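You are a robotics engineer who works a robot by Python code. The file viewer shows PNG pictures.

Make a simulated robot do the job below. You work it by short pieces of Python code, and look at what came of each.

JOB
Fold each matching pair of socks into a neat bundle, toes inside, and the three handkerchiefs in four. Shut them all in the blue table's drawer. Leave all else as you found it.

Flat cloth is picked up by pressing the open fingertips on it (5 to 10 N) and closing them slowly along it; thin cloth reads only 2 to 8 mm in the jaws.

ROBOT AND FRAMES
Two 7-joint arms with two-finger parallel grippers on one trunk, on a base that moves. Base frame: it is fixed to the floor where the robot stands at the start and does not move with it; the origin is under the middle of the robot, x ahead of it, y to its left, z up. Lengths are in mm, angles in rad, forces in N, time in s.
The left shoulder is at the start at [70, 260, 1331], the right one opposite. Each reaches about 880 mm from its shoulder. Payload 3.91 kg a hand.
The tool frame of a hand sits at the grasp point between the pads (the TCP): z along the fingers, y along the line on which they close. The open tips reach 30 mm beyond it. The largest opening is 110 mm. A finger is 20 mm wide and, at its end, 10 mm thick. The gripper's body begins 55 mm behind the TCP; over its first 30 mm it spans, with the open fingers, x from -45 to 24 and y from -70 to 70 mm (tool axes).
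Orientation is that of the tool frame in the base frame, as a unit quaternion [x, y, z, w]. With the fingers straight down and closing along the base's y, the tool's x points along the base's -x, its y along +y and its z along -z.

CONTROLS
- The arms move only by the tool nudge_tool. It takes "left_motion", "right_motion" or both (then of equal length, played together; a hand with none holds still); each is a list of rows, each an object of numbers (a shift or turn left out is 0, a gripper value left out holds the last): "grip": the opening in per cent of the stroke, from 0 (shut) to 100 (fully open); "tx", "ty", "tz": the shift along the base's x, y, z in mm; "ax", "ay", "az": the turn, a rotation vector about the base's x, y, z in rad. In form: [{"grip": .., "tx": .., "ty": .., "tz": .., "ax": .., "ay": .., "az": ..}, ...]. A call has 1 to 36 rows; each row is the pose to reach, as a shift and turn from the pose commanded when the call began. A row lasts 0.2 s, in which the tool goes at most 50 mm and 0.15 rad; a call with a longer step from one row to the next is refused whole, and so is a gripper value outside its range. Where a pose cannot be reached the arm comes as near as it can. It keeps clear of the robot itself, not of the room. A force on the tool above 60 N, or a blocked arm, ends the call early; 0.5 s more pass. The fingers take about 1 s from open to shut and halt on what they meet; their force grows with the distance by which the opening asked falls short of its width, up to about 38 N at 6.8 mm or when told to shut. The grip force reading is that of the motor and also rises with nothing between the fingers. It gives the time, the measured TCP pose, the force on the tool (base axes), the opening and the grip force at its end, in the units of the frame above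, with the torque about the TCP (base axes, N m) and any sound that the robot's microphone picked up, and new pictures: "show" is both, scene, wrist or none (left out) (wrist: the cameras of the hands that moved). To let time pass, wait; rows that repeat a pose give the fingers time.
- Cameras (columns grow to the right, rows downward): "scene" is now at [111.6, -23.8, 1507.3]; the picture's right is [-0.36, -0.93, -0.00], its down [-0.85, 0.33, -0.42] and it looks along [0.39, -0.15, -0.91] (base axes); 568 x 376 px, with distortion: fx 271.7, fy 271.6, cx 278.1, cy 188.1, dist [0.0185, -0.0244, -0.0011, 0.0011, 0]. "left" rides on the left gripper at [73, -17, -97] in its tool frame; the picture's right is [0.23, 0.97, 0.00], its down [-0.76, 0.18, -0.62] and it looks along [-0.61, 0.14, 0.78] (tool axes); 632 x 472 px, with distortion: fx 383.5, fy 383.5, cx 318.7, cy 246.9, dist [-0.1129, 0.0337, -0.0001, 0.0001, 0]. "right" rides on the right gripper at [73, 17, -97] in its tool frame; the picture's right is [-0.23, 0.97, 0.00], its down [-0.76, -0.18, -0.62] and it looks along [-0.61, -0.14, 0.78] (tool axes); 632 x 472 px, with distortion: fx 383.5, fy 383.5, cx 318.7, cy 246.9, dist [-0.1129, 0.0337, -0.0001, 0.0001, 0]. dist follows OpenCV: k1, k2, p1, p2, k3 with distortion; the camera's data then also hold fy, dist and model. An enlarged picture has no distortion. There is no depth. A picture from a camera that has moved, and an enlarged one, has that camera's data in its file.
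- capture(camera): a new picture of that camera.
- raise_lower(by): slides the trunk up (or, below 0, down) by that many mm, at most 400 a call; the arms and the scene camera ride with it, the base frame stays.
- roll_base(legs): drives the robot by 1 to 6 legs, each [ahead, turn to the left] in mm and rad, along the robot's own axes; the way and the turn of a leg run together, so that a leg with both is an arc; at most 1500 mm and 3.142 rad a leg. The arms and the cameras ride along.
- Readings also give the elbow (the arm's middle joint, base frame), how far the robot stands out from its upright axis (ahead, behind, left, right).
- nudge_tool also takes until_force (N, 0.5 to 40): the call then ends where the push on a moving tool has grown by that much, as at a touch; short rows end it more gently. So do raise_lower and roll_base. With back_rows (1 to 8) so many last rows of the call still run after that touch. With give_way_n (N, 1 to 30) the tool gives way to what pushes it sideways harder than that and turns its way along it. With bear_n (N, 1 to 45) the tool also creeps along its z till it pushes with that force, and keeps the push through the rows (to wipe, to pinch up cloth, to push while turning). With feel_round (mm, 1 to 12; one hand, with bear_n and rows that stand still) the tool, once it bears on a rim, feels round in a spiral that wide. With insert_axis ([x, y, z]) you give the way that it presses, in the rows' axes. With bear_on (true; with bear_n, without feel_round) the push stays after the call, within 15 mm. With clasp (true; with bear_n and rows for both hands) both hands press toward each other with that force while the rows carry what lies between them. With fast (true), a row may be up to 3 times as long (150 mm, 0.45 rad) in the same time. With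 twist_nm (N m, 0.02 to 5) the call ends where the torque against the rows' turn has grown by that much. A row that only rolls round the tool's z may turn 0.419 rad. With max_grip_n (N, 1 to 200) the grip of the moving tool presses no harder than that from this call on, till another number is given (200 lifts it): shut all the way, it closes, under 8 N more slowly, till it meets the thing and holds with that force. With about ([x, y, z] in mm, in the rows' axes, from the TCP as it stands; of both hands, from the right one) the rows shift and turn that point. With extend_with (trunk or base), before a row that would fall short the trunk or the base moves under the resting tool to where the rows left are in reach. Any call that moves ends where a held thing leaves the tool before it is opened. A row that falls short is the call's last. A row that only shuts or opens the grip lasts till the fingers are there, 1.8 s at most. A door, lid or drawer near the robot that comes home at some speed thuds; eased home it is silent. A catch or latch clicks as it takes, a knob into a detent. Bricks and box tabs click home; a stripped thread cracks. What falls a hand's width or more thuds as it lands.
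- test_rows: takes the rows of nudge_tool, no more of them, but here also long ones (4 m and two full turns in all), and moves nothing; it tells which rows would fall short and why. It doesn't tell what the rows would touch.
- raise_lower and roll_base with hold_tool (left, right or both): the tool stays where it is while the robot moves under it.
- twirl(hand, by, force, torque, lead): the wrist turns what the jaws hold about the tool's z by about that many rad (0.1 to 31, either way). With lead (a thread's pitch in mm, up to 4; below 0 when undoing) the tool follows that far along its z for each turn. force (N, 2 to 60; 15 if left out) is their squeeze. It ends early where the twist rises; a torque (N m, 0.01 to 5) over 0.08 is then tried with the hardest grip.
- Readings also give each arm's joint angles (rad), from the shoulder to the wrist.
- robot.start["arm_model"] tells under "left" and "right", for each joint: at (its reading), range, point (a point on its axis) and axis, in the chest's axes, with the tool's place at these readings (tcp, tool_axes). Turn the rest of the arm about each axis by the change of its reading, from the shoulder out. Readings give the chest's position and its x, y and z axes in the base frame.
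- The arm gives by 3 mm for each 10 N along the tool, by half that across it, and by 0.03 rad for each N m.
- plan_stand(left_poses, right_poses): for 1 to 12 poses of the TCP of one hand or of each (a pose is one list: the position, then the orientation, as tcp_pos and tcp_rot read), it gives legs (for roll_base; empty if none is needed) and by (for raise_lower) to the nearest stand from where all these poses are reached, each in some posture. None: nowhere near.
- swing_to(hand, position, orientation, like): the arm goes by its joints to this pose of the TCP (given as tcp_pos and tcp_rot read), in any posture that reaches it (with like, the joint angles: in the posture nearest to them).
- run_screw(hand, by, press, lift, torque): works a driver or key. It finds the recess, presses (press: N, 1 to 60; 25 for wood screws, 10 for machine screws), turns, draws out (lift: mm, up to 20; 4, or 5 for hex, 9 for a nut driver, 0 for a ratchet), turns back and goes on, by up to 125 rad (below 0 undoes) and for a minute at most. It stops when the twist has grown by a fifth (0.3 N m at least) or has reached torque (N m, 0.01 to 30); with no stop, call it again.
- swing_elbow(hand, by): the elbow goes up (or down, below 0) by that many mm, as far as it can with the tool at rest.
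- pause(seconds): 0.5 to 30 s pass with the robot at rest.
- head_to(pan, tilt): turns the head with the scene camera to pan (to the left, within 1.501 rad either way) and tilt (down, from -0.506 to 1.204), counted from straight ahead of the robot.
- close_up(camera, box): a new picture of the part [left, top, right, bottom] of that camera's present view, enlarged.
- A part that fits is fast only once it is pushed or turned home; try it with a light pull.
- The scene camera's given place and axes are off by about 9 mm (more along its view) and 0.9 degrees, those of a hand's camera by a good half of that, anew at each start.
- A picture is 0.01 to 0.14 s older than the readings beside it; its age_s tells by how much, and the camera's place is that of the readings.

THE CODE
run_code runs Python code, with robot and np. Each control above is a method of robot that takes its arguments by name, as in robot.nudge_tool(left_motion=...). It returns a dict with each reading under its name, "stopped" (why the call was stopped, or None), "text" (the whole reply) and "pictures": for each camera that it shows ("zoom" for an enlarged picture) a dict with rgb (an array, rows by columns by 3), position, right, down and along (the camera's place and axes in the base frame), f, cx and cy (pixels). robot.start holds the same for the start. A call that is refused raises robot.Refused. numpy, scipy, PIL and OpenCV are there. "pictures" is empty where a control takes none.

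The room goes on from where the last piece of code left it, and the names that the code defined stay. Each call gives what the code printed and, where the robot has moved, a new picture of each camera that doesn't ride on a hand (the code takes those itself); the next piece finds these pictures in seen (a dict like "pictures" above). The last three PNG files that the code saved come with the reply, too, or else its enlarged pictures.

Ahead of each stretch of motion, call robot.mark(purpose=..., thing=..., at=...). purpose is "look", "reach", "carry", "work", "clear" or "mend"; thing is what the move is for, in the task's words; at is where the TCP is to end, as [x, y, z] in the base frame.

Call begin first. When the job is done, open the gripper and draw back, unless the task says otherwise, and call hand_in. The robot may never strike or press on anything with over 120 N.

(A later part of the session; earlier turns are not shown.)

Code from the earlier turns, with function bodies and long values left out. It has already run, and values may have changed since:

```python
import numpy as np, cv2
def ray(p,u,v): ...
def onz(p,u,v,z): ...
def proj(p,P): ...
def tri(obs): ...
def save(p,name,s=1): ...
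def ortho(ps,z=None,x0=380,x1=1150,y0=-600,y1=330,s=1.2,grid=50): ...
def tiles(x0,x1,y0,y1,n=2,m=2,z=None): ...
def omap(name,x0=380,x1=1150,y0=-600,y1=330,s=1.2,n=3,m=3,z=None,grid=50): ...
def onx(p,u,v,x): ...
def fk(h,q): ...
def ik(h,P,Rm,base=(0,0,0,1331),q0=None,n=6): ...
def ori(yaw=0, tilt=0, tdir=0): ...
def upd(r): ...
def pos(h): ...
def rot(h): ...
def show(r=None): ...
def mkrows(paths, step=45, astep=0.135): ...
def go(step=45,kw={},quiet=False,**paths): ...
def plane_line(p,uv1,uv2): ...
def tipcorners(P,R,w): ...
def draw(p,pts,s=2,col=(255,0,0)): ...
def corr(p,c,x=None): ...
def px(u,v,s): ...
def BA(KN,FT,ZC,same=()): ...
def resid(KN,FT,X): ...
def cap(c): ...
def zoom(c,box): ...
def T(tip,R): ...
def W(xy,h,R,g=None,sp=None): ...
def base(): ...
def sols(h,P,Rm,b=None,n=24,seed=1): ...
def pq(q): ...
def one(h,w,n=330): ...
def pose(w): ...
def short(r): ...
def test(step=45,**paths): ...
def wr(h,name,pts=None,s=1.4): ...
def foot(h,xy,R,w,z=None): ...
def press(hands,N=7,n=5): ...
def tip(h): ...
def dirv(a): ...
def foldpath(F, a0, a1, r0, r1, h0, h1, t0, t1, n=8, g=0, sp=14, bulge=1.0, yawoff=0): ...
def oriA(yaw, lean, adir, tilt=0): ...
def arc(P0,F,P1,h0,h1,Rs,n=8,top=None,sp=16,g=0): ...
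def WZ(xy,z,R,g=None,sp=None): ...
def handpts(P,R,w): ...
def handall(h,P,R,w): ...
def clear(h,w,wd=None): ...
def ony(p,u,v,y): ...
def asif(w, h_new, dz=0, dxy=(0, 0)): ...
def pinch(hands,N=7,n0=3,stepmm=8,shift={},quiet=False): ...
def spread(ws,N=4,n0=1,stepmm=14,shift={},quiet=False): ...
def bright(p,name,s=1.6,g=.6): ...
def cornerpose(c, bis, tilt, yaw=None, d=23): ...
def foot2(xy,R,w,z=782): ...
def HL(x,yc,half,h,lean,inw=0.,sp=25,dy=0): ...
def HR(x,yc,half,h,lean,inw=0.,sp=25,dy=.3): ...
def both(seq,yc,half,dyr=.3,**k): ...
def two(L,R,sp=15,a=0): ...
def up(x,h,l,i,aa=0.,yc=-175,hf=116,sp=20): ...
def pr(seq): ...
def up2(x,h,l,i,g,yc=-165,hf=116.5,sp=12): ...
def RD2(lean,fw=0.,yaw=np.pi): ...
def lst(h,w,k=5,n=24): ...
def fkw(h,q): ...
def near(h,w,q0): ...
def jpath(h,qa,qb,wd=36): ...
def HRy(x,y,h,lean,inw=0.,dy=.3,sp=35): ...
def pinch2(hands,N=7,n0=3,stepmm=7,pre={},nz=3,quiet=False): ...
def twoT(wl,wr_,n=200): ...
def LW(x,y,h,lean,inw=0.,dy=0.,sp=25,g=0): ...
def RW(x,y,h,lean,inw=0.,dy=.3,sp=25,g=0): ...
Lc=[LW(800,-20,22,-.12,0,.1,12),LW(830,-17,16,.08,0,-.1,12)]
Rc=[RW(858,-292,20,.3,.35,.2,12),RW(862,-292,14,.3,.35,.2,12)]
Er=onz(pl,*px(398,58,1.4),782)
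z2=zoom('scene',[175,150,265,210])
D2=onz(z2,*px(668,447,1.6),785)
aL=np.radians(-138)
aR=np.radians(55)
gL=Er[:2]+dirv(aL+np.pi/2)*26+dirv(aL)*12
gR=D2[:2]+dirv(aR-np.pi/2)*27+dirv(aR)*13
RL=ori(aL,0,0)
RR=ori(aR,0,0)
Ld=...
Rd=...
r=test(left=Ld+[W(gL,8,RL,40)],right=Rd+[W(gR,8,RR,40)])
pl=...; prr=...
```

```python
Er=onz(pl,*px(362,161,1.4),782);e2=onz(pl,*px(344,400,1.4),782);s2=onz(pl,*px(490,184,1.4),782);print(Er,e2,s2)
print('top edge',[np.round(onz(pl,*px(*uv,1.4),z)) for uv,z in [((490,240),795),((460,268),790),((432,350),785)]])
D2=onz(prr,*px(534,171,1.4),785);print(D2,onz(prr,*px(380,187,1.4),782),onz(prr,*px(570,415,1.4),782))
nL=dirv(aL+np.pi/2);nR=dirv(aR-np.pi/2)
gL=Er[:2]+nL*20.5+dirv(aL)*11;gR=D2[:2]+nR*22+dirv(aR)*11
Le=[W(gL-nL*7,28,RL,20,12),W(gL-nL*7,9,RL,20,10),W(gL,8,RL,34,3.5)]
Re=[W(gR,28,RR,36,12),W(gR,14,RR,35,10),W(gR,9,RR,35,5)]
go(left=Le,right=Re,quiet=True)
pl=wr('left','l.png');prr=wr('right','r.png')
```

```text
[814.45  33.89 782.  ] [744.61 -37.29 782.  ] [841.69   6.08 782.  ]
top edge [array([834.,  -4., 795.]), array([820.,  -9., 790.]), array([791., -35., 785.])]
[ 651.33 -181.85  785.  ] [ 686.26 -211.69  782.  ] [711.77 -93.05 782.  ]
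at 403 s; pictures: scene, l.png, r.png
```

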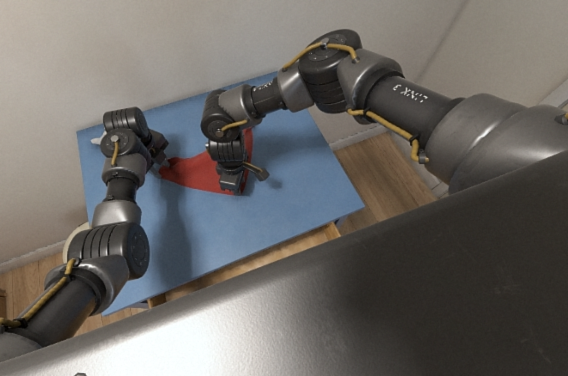

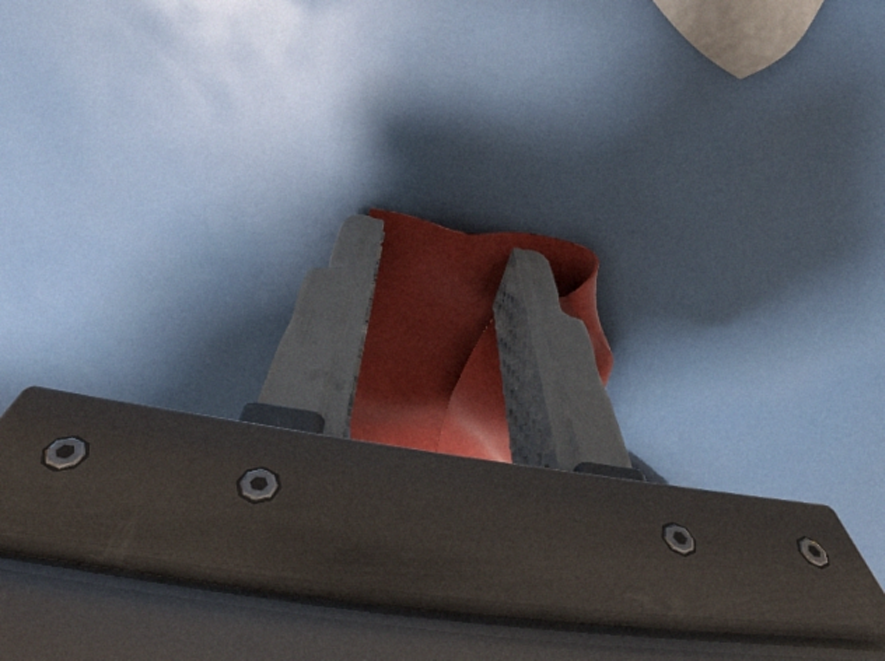

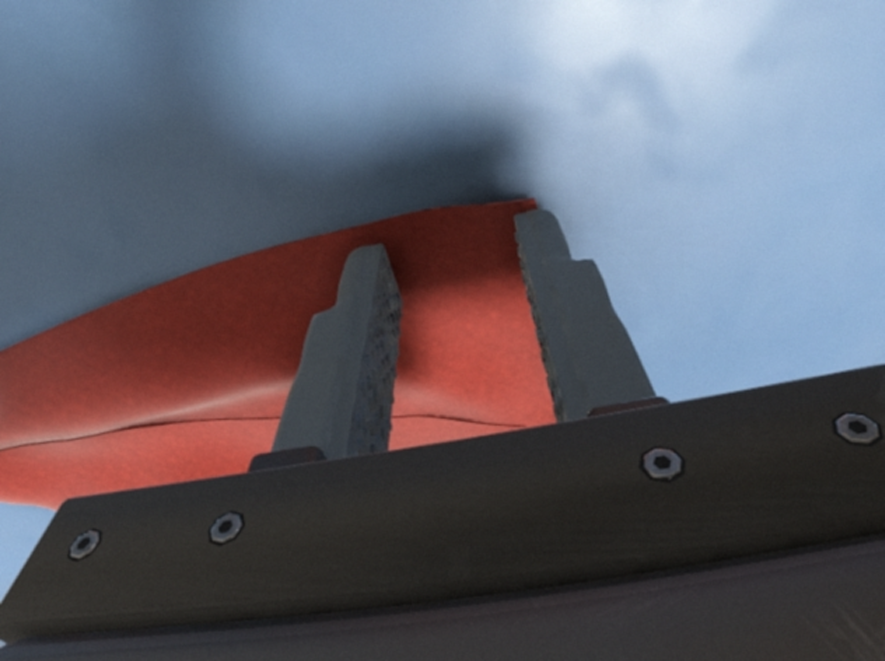

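```python
z2=zoom('left',[240,130,450,330]);bright(z2,'l.png',1.7,.55);print(tip('left'),tip('right'))
```

```text
[819.69  10.96 784.3 ] [ 675.78 -185.48  784.9 ]
at 403 s; pictures: l.png
```

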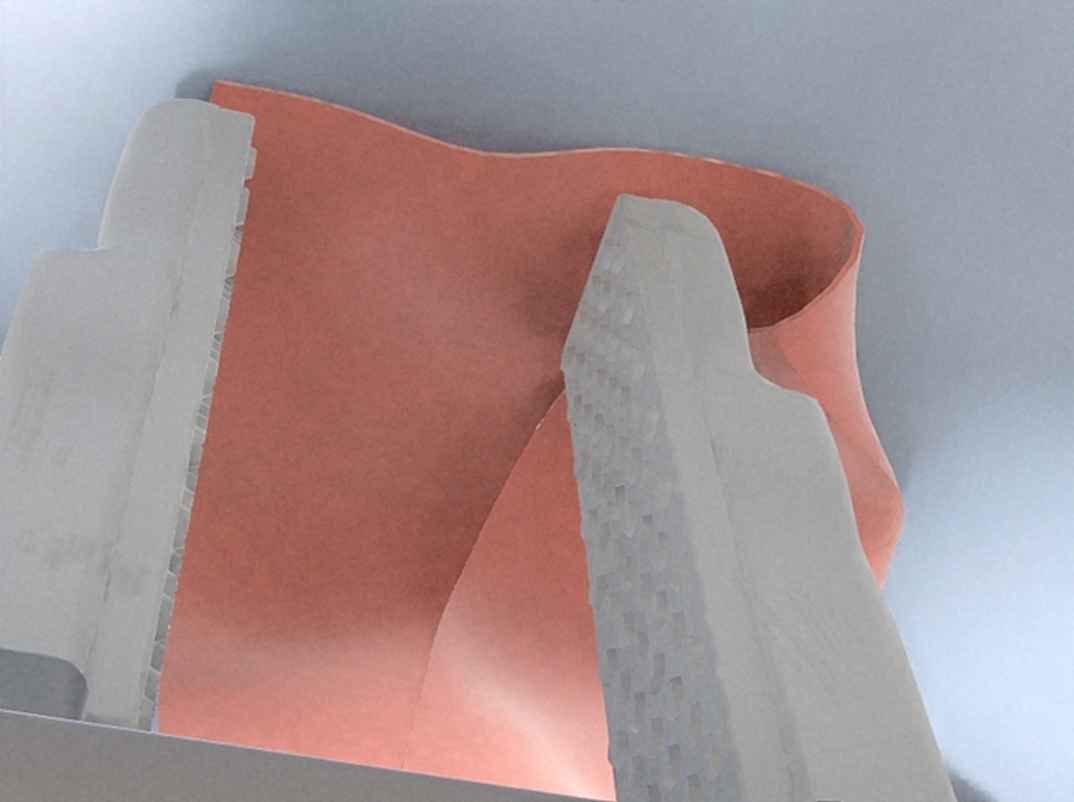

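```python
pinch2(['left','right'],N=8,pre={'left':tuple(-dirv(aL)*3-nL*.5)})
wr('left','l.png');wr('right','r.png')
```

```text
left [822.5  12.6 811.4] z [0.0, -0.0, -1.0] y [0.67, -0.74, 0.0] F [-0.1 -0.6  7. ] w 1.5 gf 38.0 q [0.6, -0.1, -0.13, 0.93, 0.05, -1.55, -2.24]
right [ 675.9 -185.3  811.5] z [0.0, 0.0, -1.0] y [-0.82, 0.57, -0.0] F [-0.2 -1.2  9.6] w 2.6 gf 4.6 q [1.21, 0.0, -1.95, 1.23, -1.1, -0.23, 1.8]
base [202.8, -124.4, -0.052] chest [199.8, -128.0, 1331.2] t 410.5
left tip [822.52  12.54 781.4 ] w 1.5 gf 38.0
right tip [ 676.03 -185.3   781.5 ] w 2.6 gf 4.6
at 411 s; pictures: scene, l.png, r.png
```

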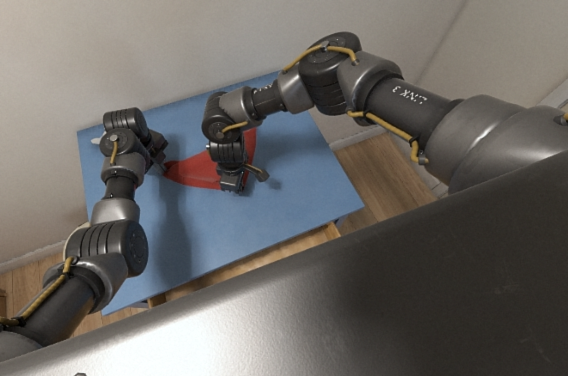

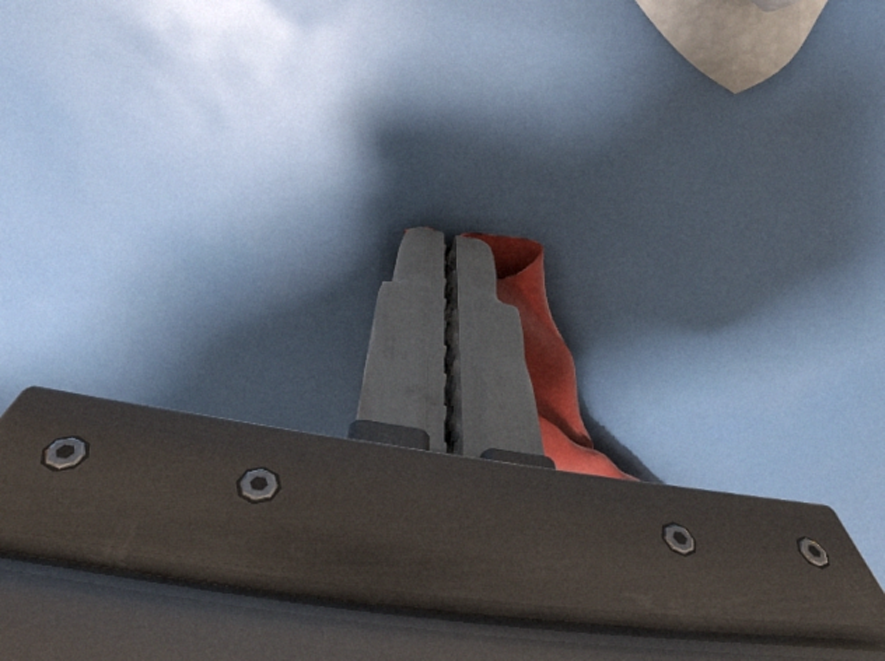

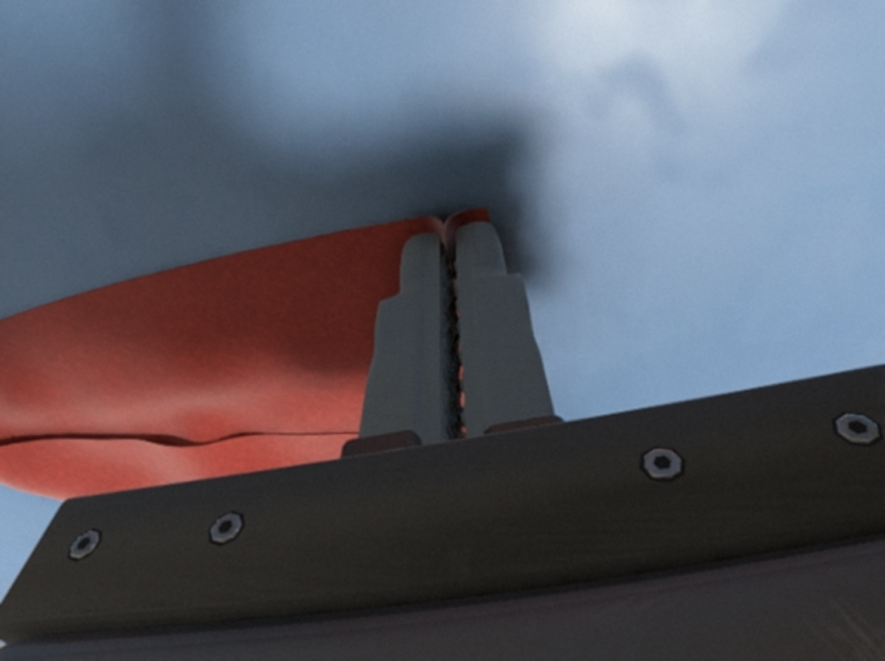

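```python
def pair(x,yc,h,lean,inw,az=90.,d=246,sp=25,g=0,dyl=0,dyr=0):
    a=np.radians(az)-np.pi/2;u=dirv(np.radians(az))*d/2;c=np.array([x,yc])
    return (W(c+u,h,oriA(-np.pi/2+a+dyl,lean,a,inw),g,sp),W(c-u,h,oriA(np.pi/2+a+dyr,lean,a,inw),g,sp))
for xh in (640,660,680):
    seq=[pair(745,-90,40,.1,0,56,sp=15,dyl=-.1),pair(730,-108,110,.35,.05,66),pair(700,-132,195,.65,.1,80),pair(xh,-150,262,.9,.12,90)]
    lay=[pair(xh+8,-150,232,.85,.12),pair(xh+60,-150,185,.65,.1),pair(xh+112,-150,135,.45,.05),pair(xh+135,-150,105,.4,0),pair(xh+110,-150,78,.4,0),pair(xh+70,-150,40,.3,0),pair(xh+50,-150,12,.1,0)]
    print(xh);r=test(**pr(seq+lay))
```

```text
640
34 rows: left hand would fall short: row 17 (row 17: the arm would meet the robot's body; short by 16.0 mm and 0.052 rad; another posture of the arm reaches the last pose; )
right hand would fall short: row 16, 17, 18, 19 (row 16: joint 3, 5, 7 at its end; short by 17.0 mm and 0.07 rad; another posture of the arm reaches the last pose; )
660
33 rows: left hand would fall short: row 16 (row 16: the arm would meet the robot's body; short by 7.0 mm and 0.017 rad; another posture of the arm reaches the last pose; )
right hand would fall short: row 15, 16, 17, 18 (row 15: joint 3, 5 at its end; short by 5.0 mm and 0.017 rad; another posture of the arm reaches the last pose; )
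680
33 rows: right hand would fall short: row 16 (row 16: joint 3, 5 at its end; short by 8.0 mm and 0.052 rad; another posture of the arm reaches the last pose; )
at 411 s; pictures: scene
```

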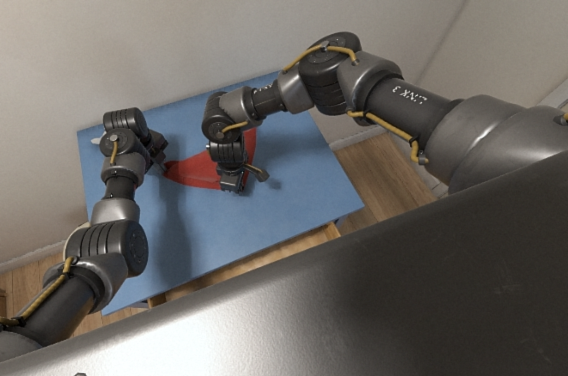

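```python
for xh,ln,inw,dr in [(670,.8,.15,.25),(670,.75,.25,.15),(660,.75,.25,.2),(670,.85,.25,.2)]:
    seq=[pair(745,-90,40,.1,0,56,sp=15,dyl=-.1),pair(730,-108,110,.35,.05,66),pair(700,-132,195,.6,.15,80,dyr=dr/2),pair(xh,-148,258,ln,inw,90,dyr=dr)]
    lay=[pair(xh+8,-148,232,ln-.05,inw,dyr=dr),pair(xh+60,-148,185,.6,.12,dyr=dr/2),pair(xh+112,-148,135,.45,.05),pair(xh+135,-148,105,.4,0),pair(xh+110,-148,78,.4,0),pair(xh+70,-148,40,.3,0),pair(xh+50,-148,12,.1,0)]
    print(xh,ln,inw,dr);r=test(**pr(seq+lay))
```

```text
670 0.8 0.15 0.25
33 rows: every row is in reach
670 0.75 0.25 0.15
33 rows: every row is in reach
660 0.75 0.25 0.2
33 rows: every row is in reach
670 0.85 0.25 0.2
33 rows: every row is in reach
at 411 s; pictures: scene
```

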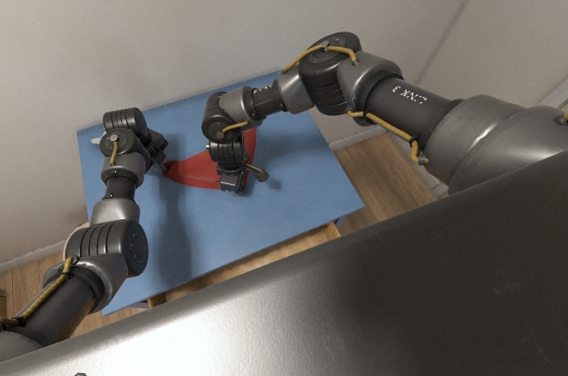

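```python
xh,ln,inw,dr=665,.76,.18,.22
seq=[pair(745,-90,40,.1,0,56,sp=15,dyl=-.1),pair(730,-108,110,.35,.05,66),pair(700,-132,195,.6,.15,80,dyr=dr/2),pair(xh,-148,258,ln,inw,90,dyr=dr)]
r=test(**pr(seq))
if 'every row' in r['text']:
    robot.mark(purpose='work',thing='red handkerchief (hang it open by two corners)',at=[float(a) for a in seq[-1][0][0]])
    go(**pr(seq))
    z1=zoom('scene',[110,100,320,260]);bright(z1,'z.png',1.8,.9)
    wr('left','l.png');wr('right','r.png')
```

```text
16 rows: every row is in reach
left [ 643.9  -18.3 1051.7] z [0.68, -0.18, -0.71] y [0.73, -0.0, 0.69] F [-0.4 -0.1  0.5] w 1.4 gf 38.1 q [0.16, 0.18, -0.52, 2.46, -0.14, -1.78, -0.88]
right [ 645.2 -276.2 1053.8] z [0.64, 0.17, -0.74] y [-0.71, -0.22, -0.67] F [ 0.7 -0.2  0. ] w 2.4 gf 3.8 q [1.81, 0.16, -2.23, 2.44, -1.25, -0.99, 1.94]
base [202.8, -124.4, -0.052] chest [201.8, -127.4, 1330.7] t 414.4
at 416 s; pictures: scene, z.png, l.png, r.png
```

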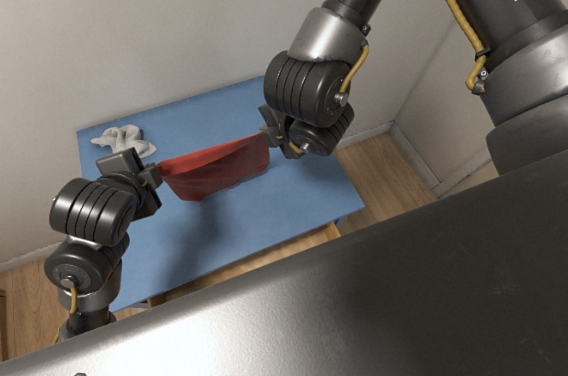

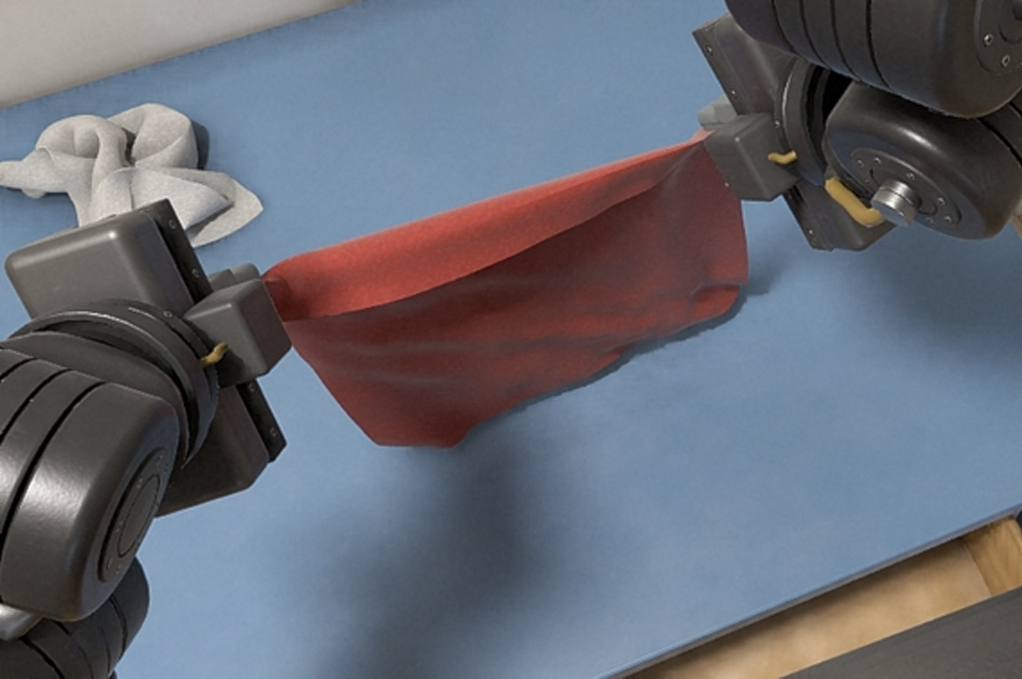

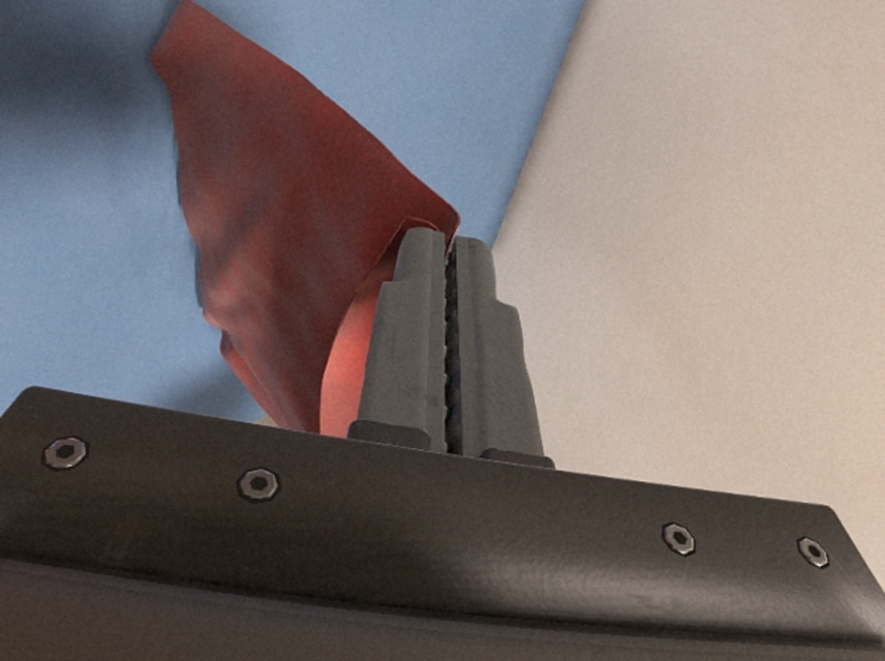

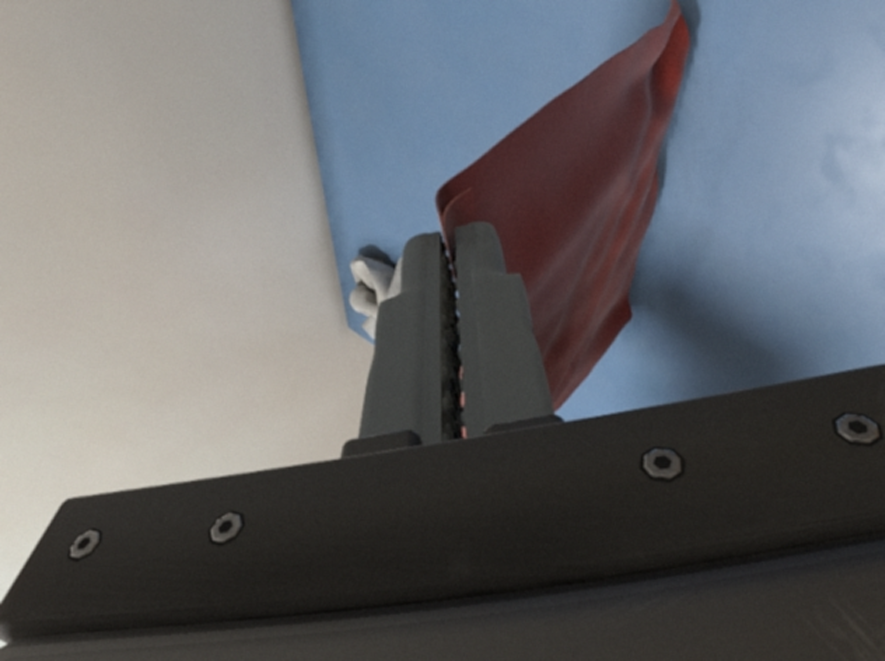

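```python
pl=cap('left');prr=cap('right')
print('a',tri([(pl,*px(186,0,1.4)),(z1,*px(378,446,1.8))]))
print('b',tri([(pl,*px(151,60,1.4)),(z1,*px(455,446,1.8)),(prr,*px(633,317,1.4))]))
print('c',tri([(pl,*px(205,315,1.4)),(z1,*px(620,358,1.8))]))
print('d',tri([(pl,*px(222,350,1.4)),(z1,*px(735,305,1.8)),(prr,*px(690,35,1.4))]))
z2=zoom('scene',[160,150,240,215]);bright(z2,'z.png',1.5,.65)
z3=zoom('scene',[220,135,285,195]);bright(z3,'z3.png',1.5,.65)
z4=zoom('left',[70,0,250,160]);bright(z4,'l.png',1.5,.65)
```

```text
a (array([674.13, -26.4 , 818.16]), [8.0, 8.0])
b (array([667.94, -66.31, 792.67]), [1.9, 8.8, 7.2])
c (array([ 647.5 , -188.52,  865.7 ]), [7.2, 7.2])
d (array([ 676.61, -278.58,  825.81]), [3.0, 9.2, 8.0])
at 416 s; pictures: z.png, z3.png, l.png
```

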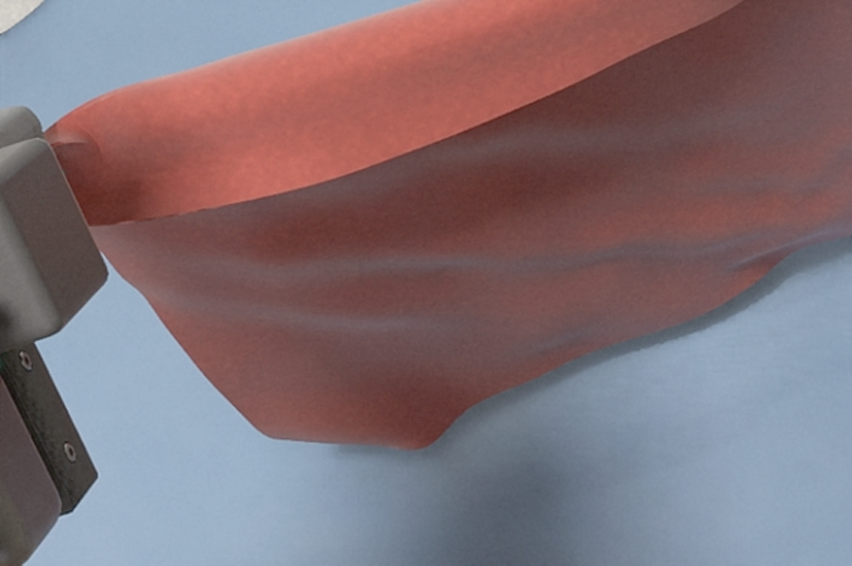

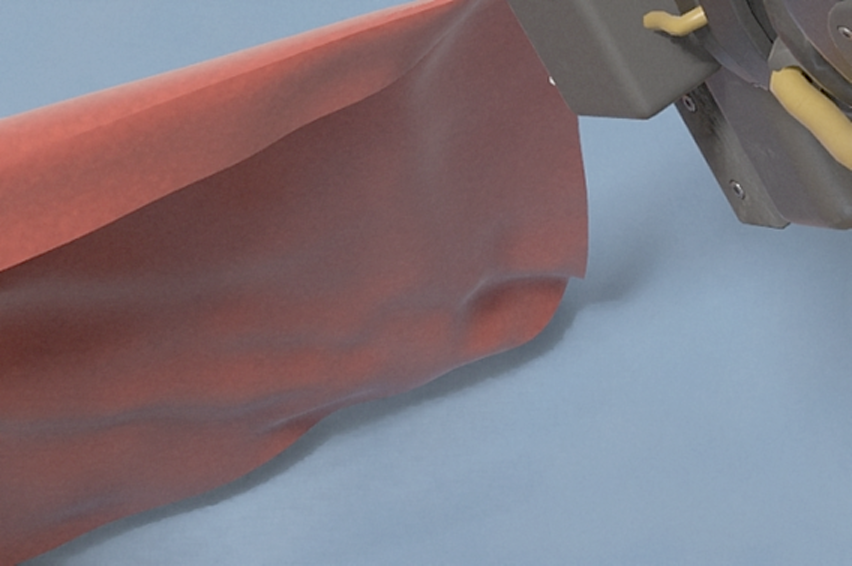

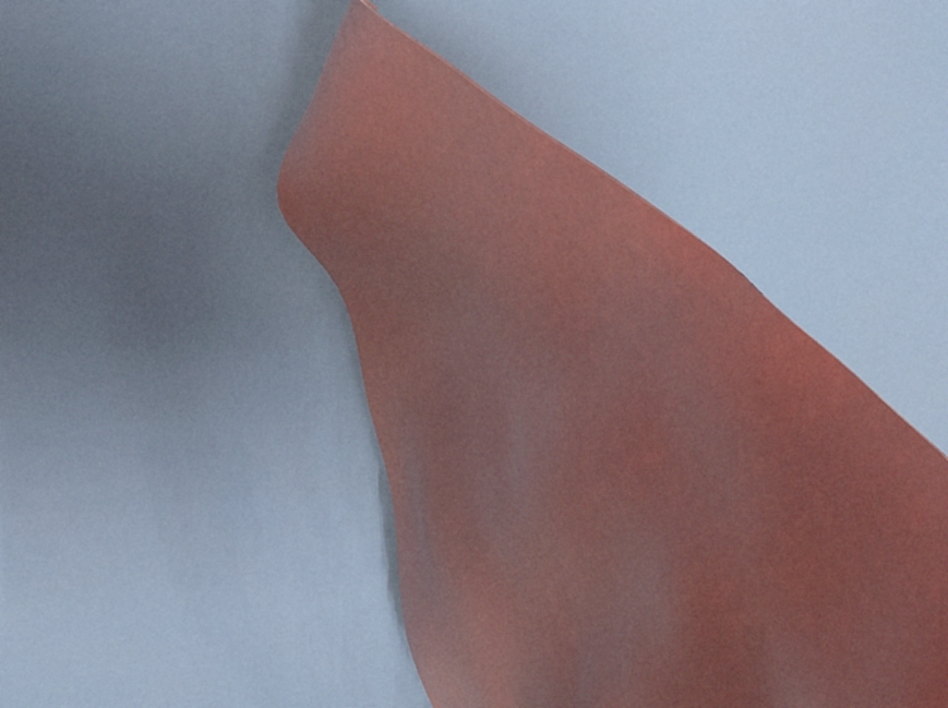

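```python
lay1=[pair(688,-148,236,.72,.15,dyr=.18,sp=20),pair(740,-148,190,.58,.1,dyr=.1,sp=28)]
r=test(**pr(lay1))
if 'every row' in r['text']:
    robot.mark(purpose='work',thing='red handkerchief (first fold)',at=[float(a) for a in pair(735,-148,10,0,0)[0][0]])
    go(**pr(lay1),quiet=True)
    z1=zoom('scene',[130,110,300,240]);bright(z1,'z.png',1.8,.8)
    wr('left','l.png');wr('right','r.png')
```

```text
5 rows: every row is in reach
at 419 s; pictures: scene, z.png, l.png, r.png
```

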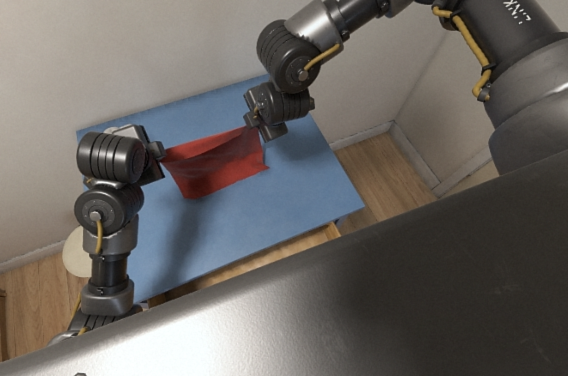

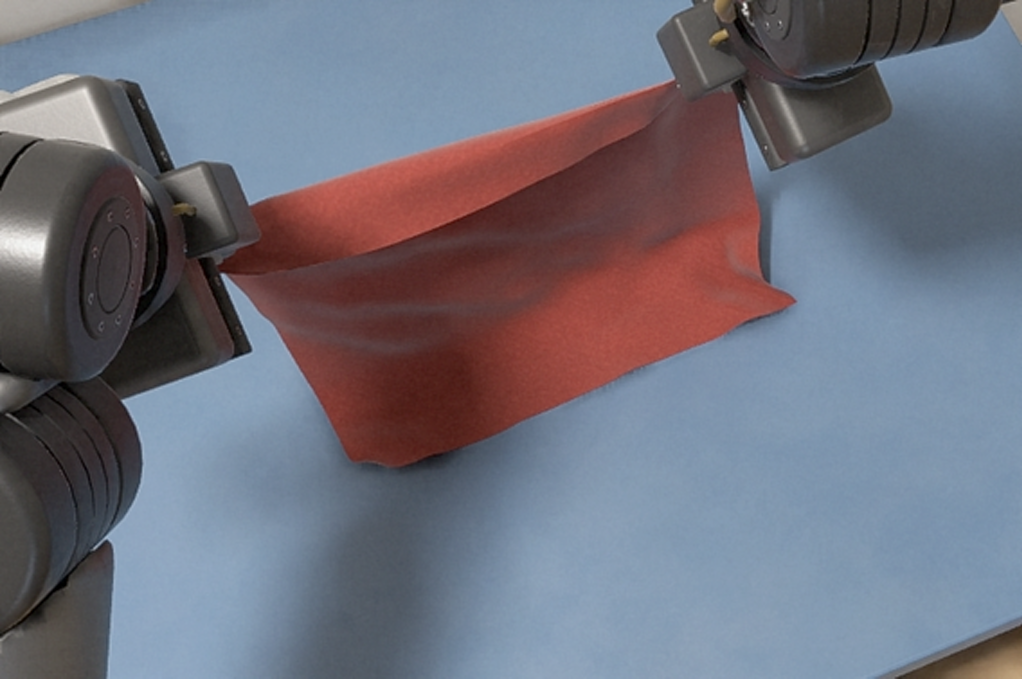

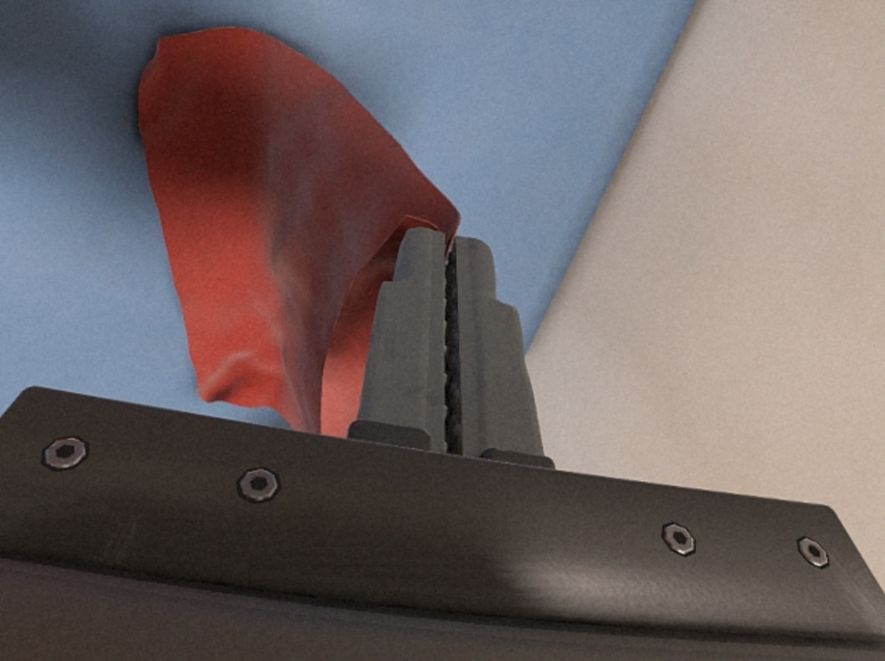

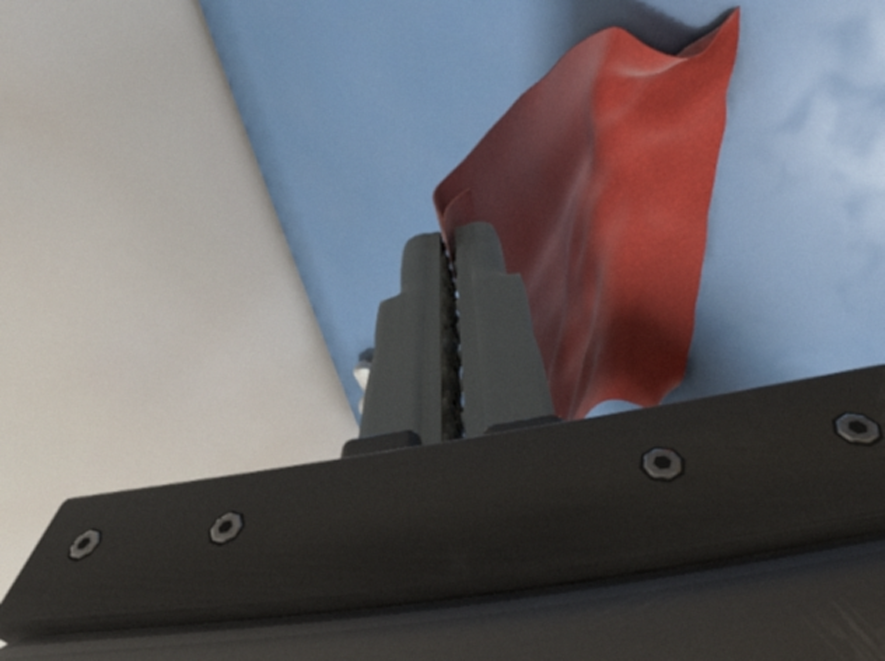

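```python
pl=cap('left');prr=cap('right')
print('Lc',tri([(pl,*px(158,38,1.4)),(z1,*px(350,460,1.8))]),'Rc',tri([(prr,*px(739,8,1.4)),(z1,*px(797,301,1.8))]))
for uv in [(398,467),(480,441),(600,386),(700,345)]: print(onz(z1,*px(*uv,1.8),783))
z4=zoom('left',[70,0,210,110]);bright(z4,'l.png',1.3,.6)
z2=zoom('scene',[170,175,215,210]);bright(z2,'z.png',1.3,.6)
```

```text
Lc (array([701.13, -27.11, 787.49]), [0.2, 0.2]) Rc (array([ 703.92, -293.81,  778.08]), [1.8, 1.8])
[689.11 -49.77 783.  ]
[686.42 -96.21 783.  ]
[ 692.54 -169.23  783.  ]
[ 694.86 -231.12  783.  ]
at 419 s; pictures: l.png, z.png
```

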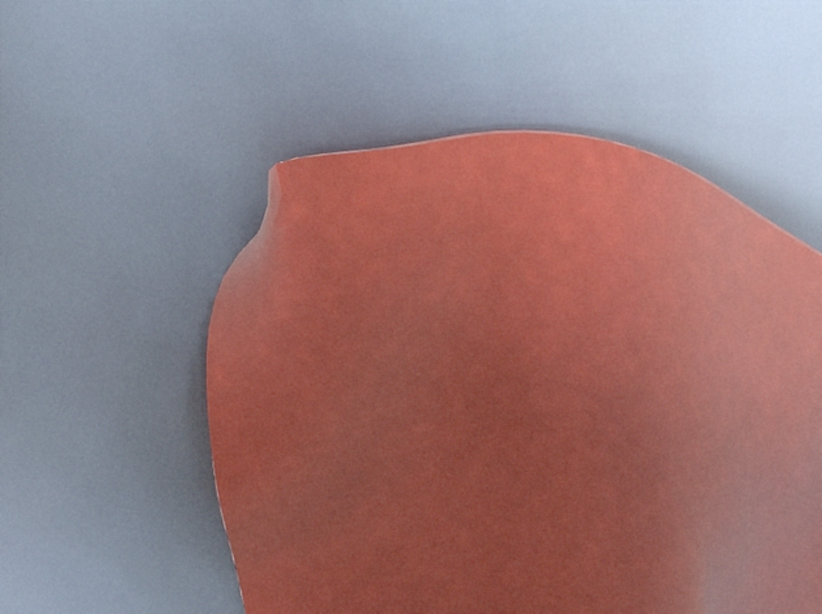

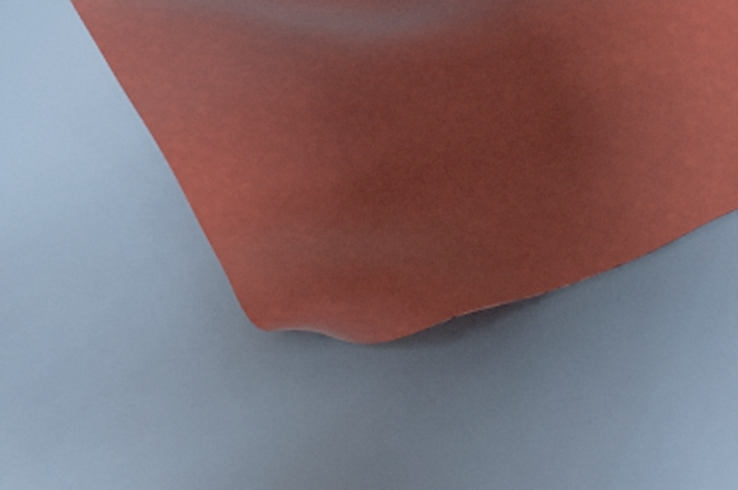

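```python
yc=-154
lay2=[pair(786,yc+3,147,.45,.05,sp=20),pair(822,yc,108,.35,0,sp=16),pair(812,yc,86,.25,0,sp=14),pair(783,yc,62,.05,0,sp=14),pair(748,yc,40,-.2,0,sp=14)]
fin=[pair(730,yc,22,-.25,0,sp=10),pair(730,yc,11,-.05,0,sp=6)]
r=test(**pr(lay2+fin))
if 'every row' in r['text']:
    go(**pr(lay2),quiet=True)
    z1=zoom('scene',[150,120,300,230]);bright(z1,'z.png',1.8,.8)
    wr('left','l.png');wr('right','r.png')
```

```text
21 rows: every row is in reach
at 423 s; pictures: scene, z.png, l.png, r.png
```

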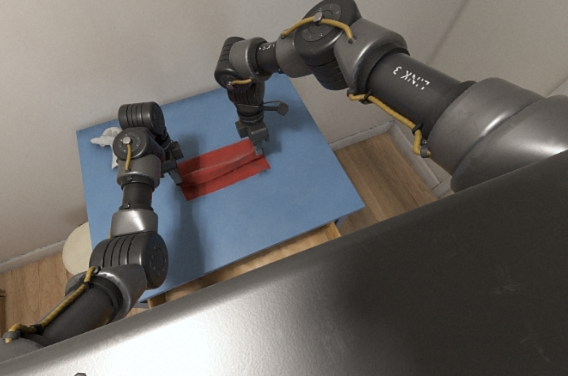

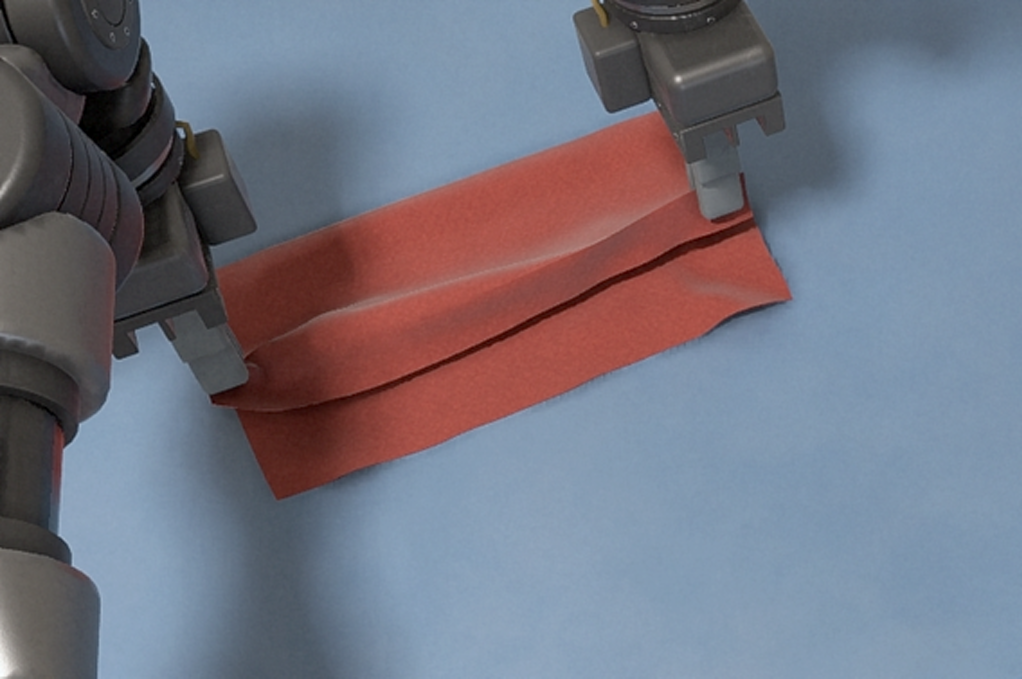

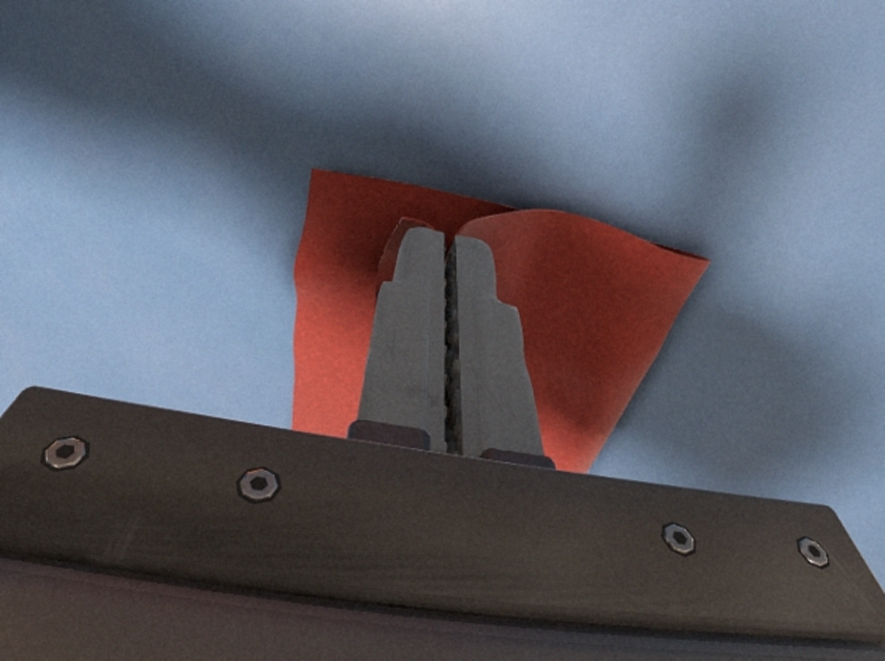

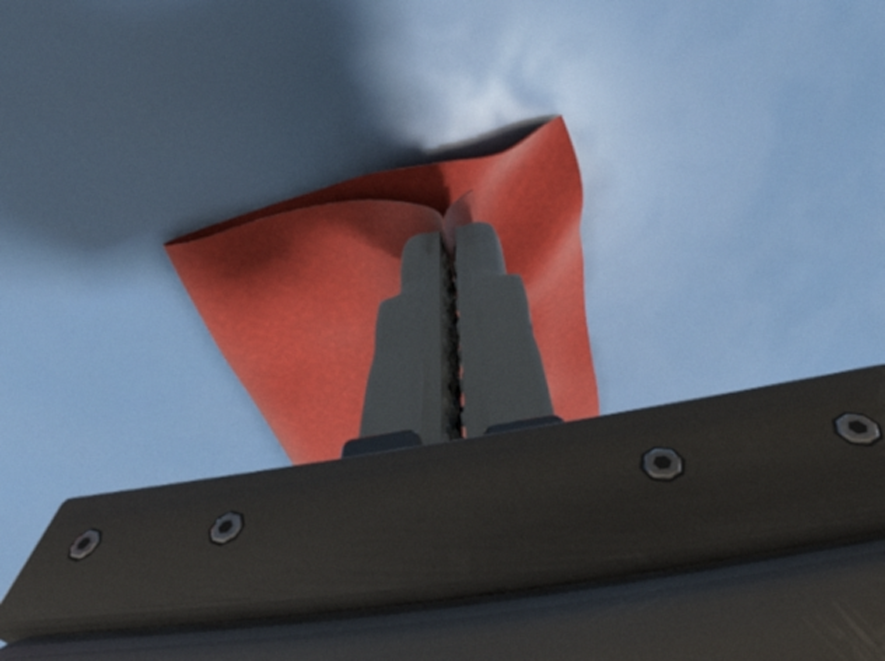

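```python
pl=cap('left');prr=cap('right')
print('Lc',tri([(pl,*px(312,169,1.4)),(z1,*px(277,499,1.8))]),'Rc',tri([(prr,*px(562,116,1.4)),(z1,*px(792,298,1.8))]))
print('Lf',onz(pl,*px(711,261,1.4),785),'Rf',onz(prr,*px(164,244,1.4),785))
print('Ltop',tri([(pl,*px(402,217,1.4)),(z1,*px(212,403,1.8))]),'Rtop',tri([(prr,*px(471,190,1.4)),(z1,*px(753,217,1.8))]))
print(tip('left'),tip('right'))
save(ortho([z1],783,640,900,-340,40,2.6,25),'o.png')
```

```text
Lc (array([694.4 , -30.81, 778.56]), [0.3, 0.3]) Rc (array([ 699.71, -295.68,  778.86]), [0.6, 0.6])
Lf [826.54 -18.45 785.  ] Rf [ 827.67 -295.8   785.  ]
Ltop (array([734.42, -21.78, 813.84]), [0.2, 0.2]) Rtop (array([ 736.78, -290.72,  803.51]), [0.6, 0.6])
[747.72 -30.91 816.92] [ 746.86 -277.46  817.01]
at 423 s; pictures: o.png
```

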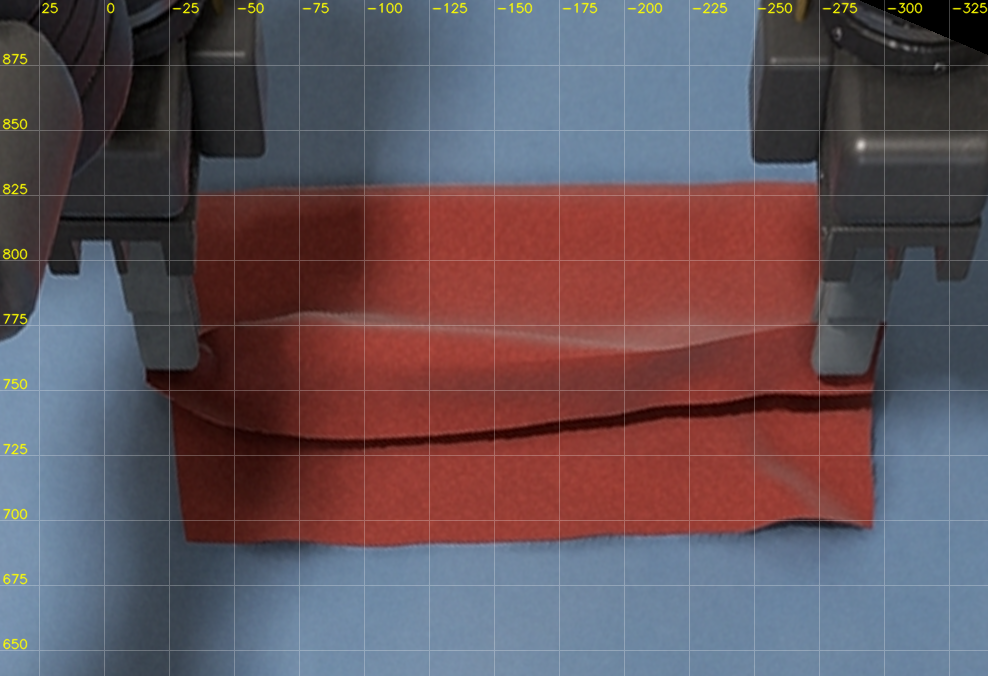

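```python
yc=-160
fin=[pair(732,yc,22,-.2,0,sp=10),pair(729,yc,10,0,0,sp=6)]
go(**pr(fin),quiet=True)
wr('left','l0.png')
spread({'left':33,'right':35},N=3,n0=1,stepmm=10,shift={'left':(-16,0),'right':(-17,0)},quiet=True)
wr('left','l.png');wr('right','r.png')
```

```text
left tip [712.94 -37.11 786.4 ]
right tip [ 712.17 -283.12  786.  ]
at 426 s; pictures: scene, l0.png, l.png, r.png
```

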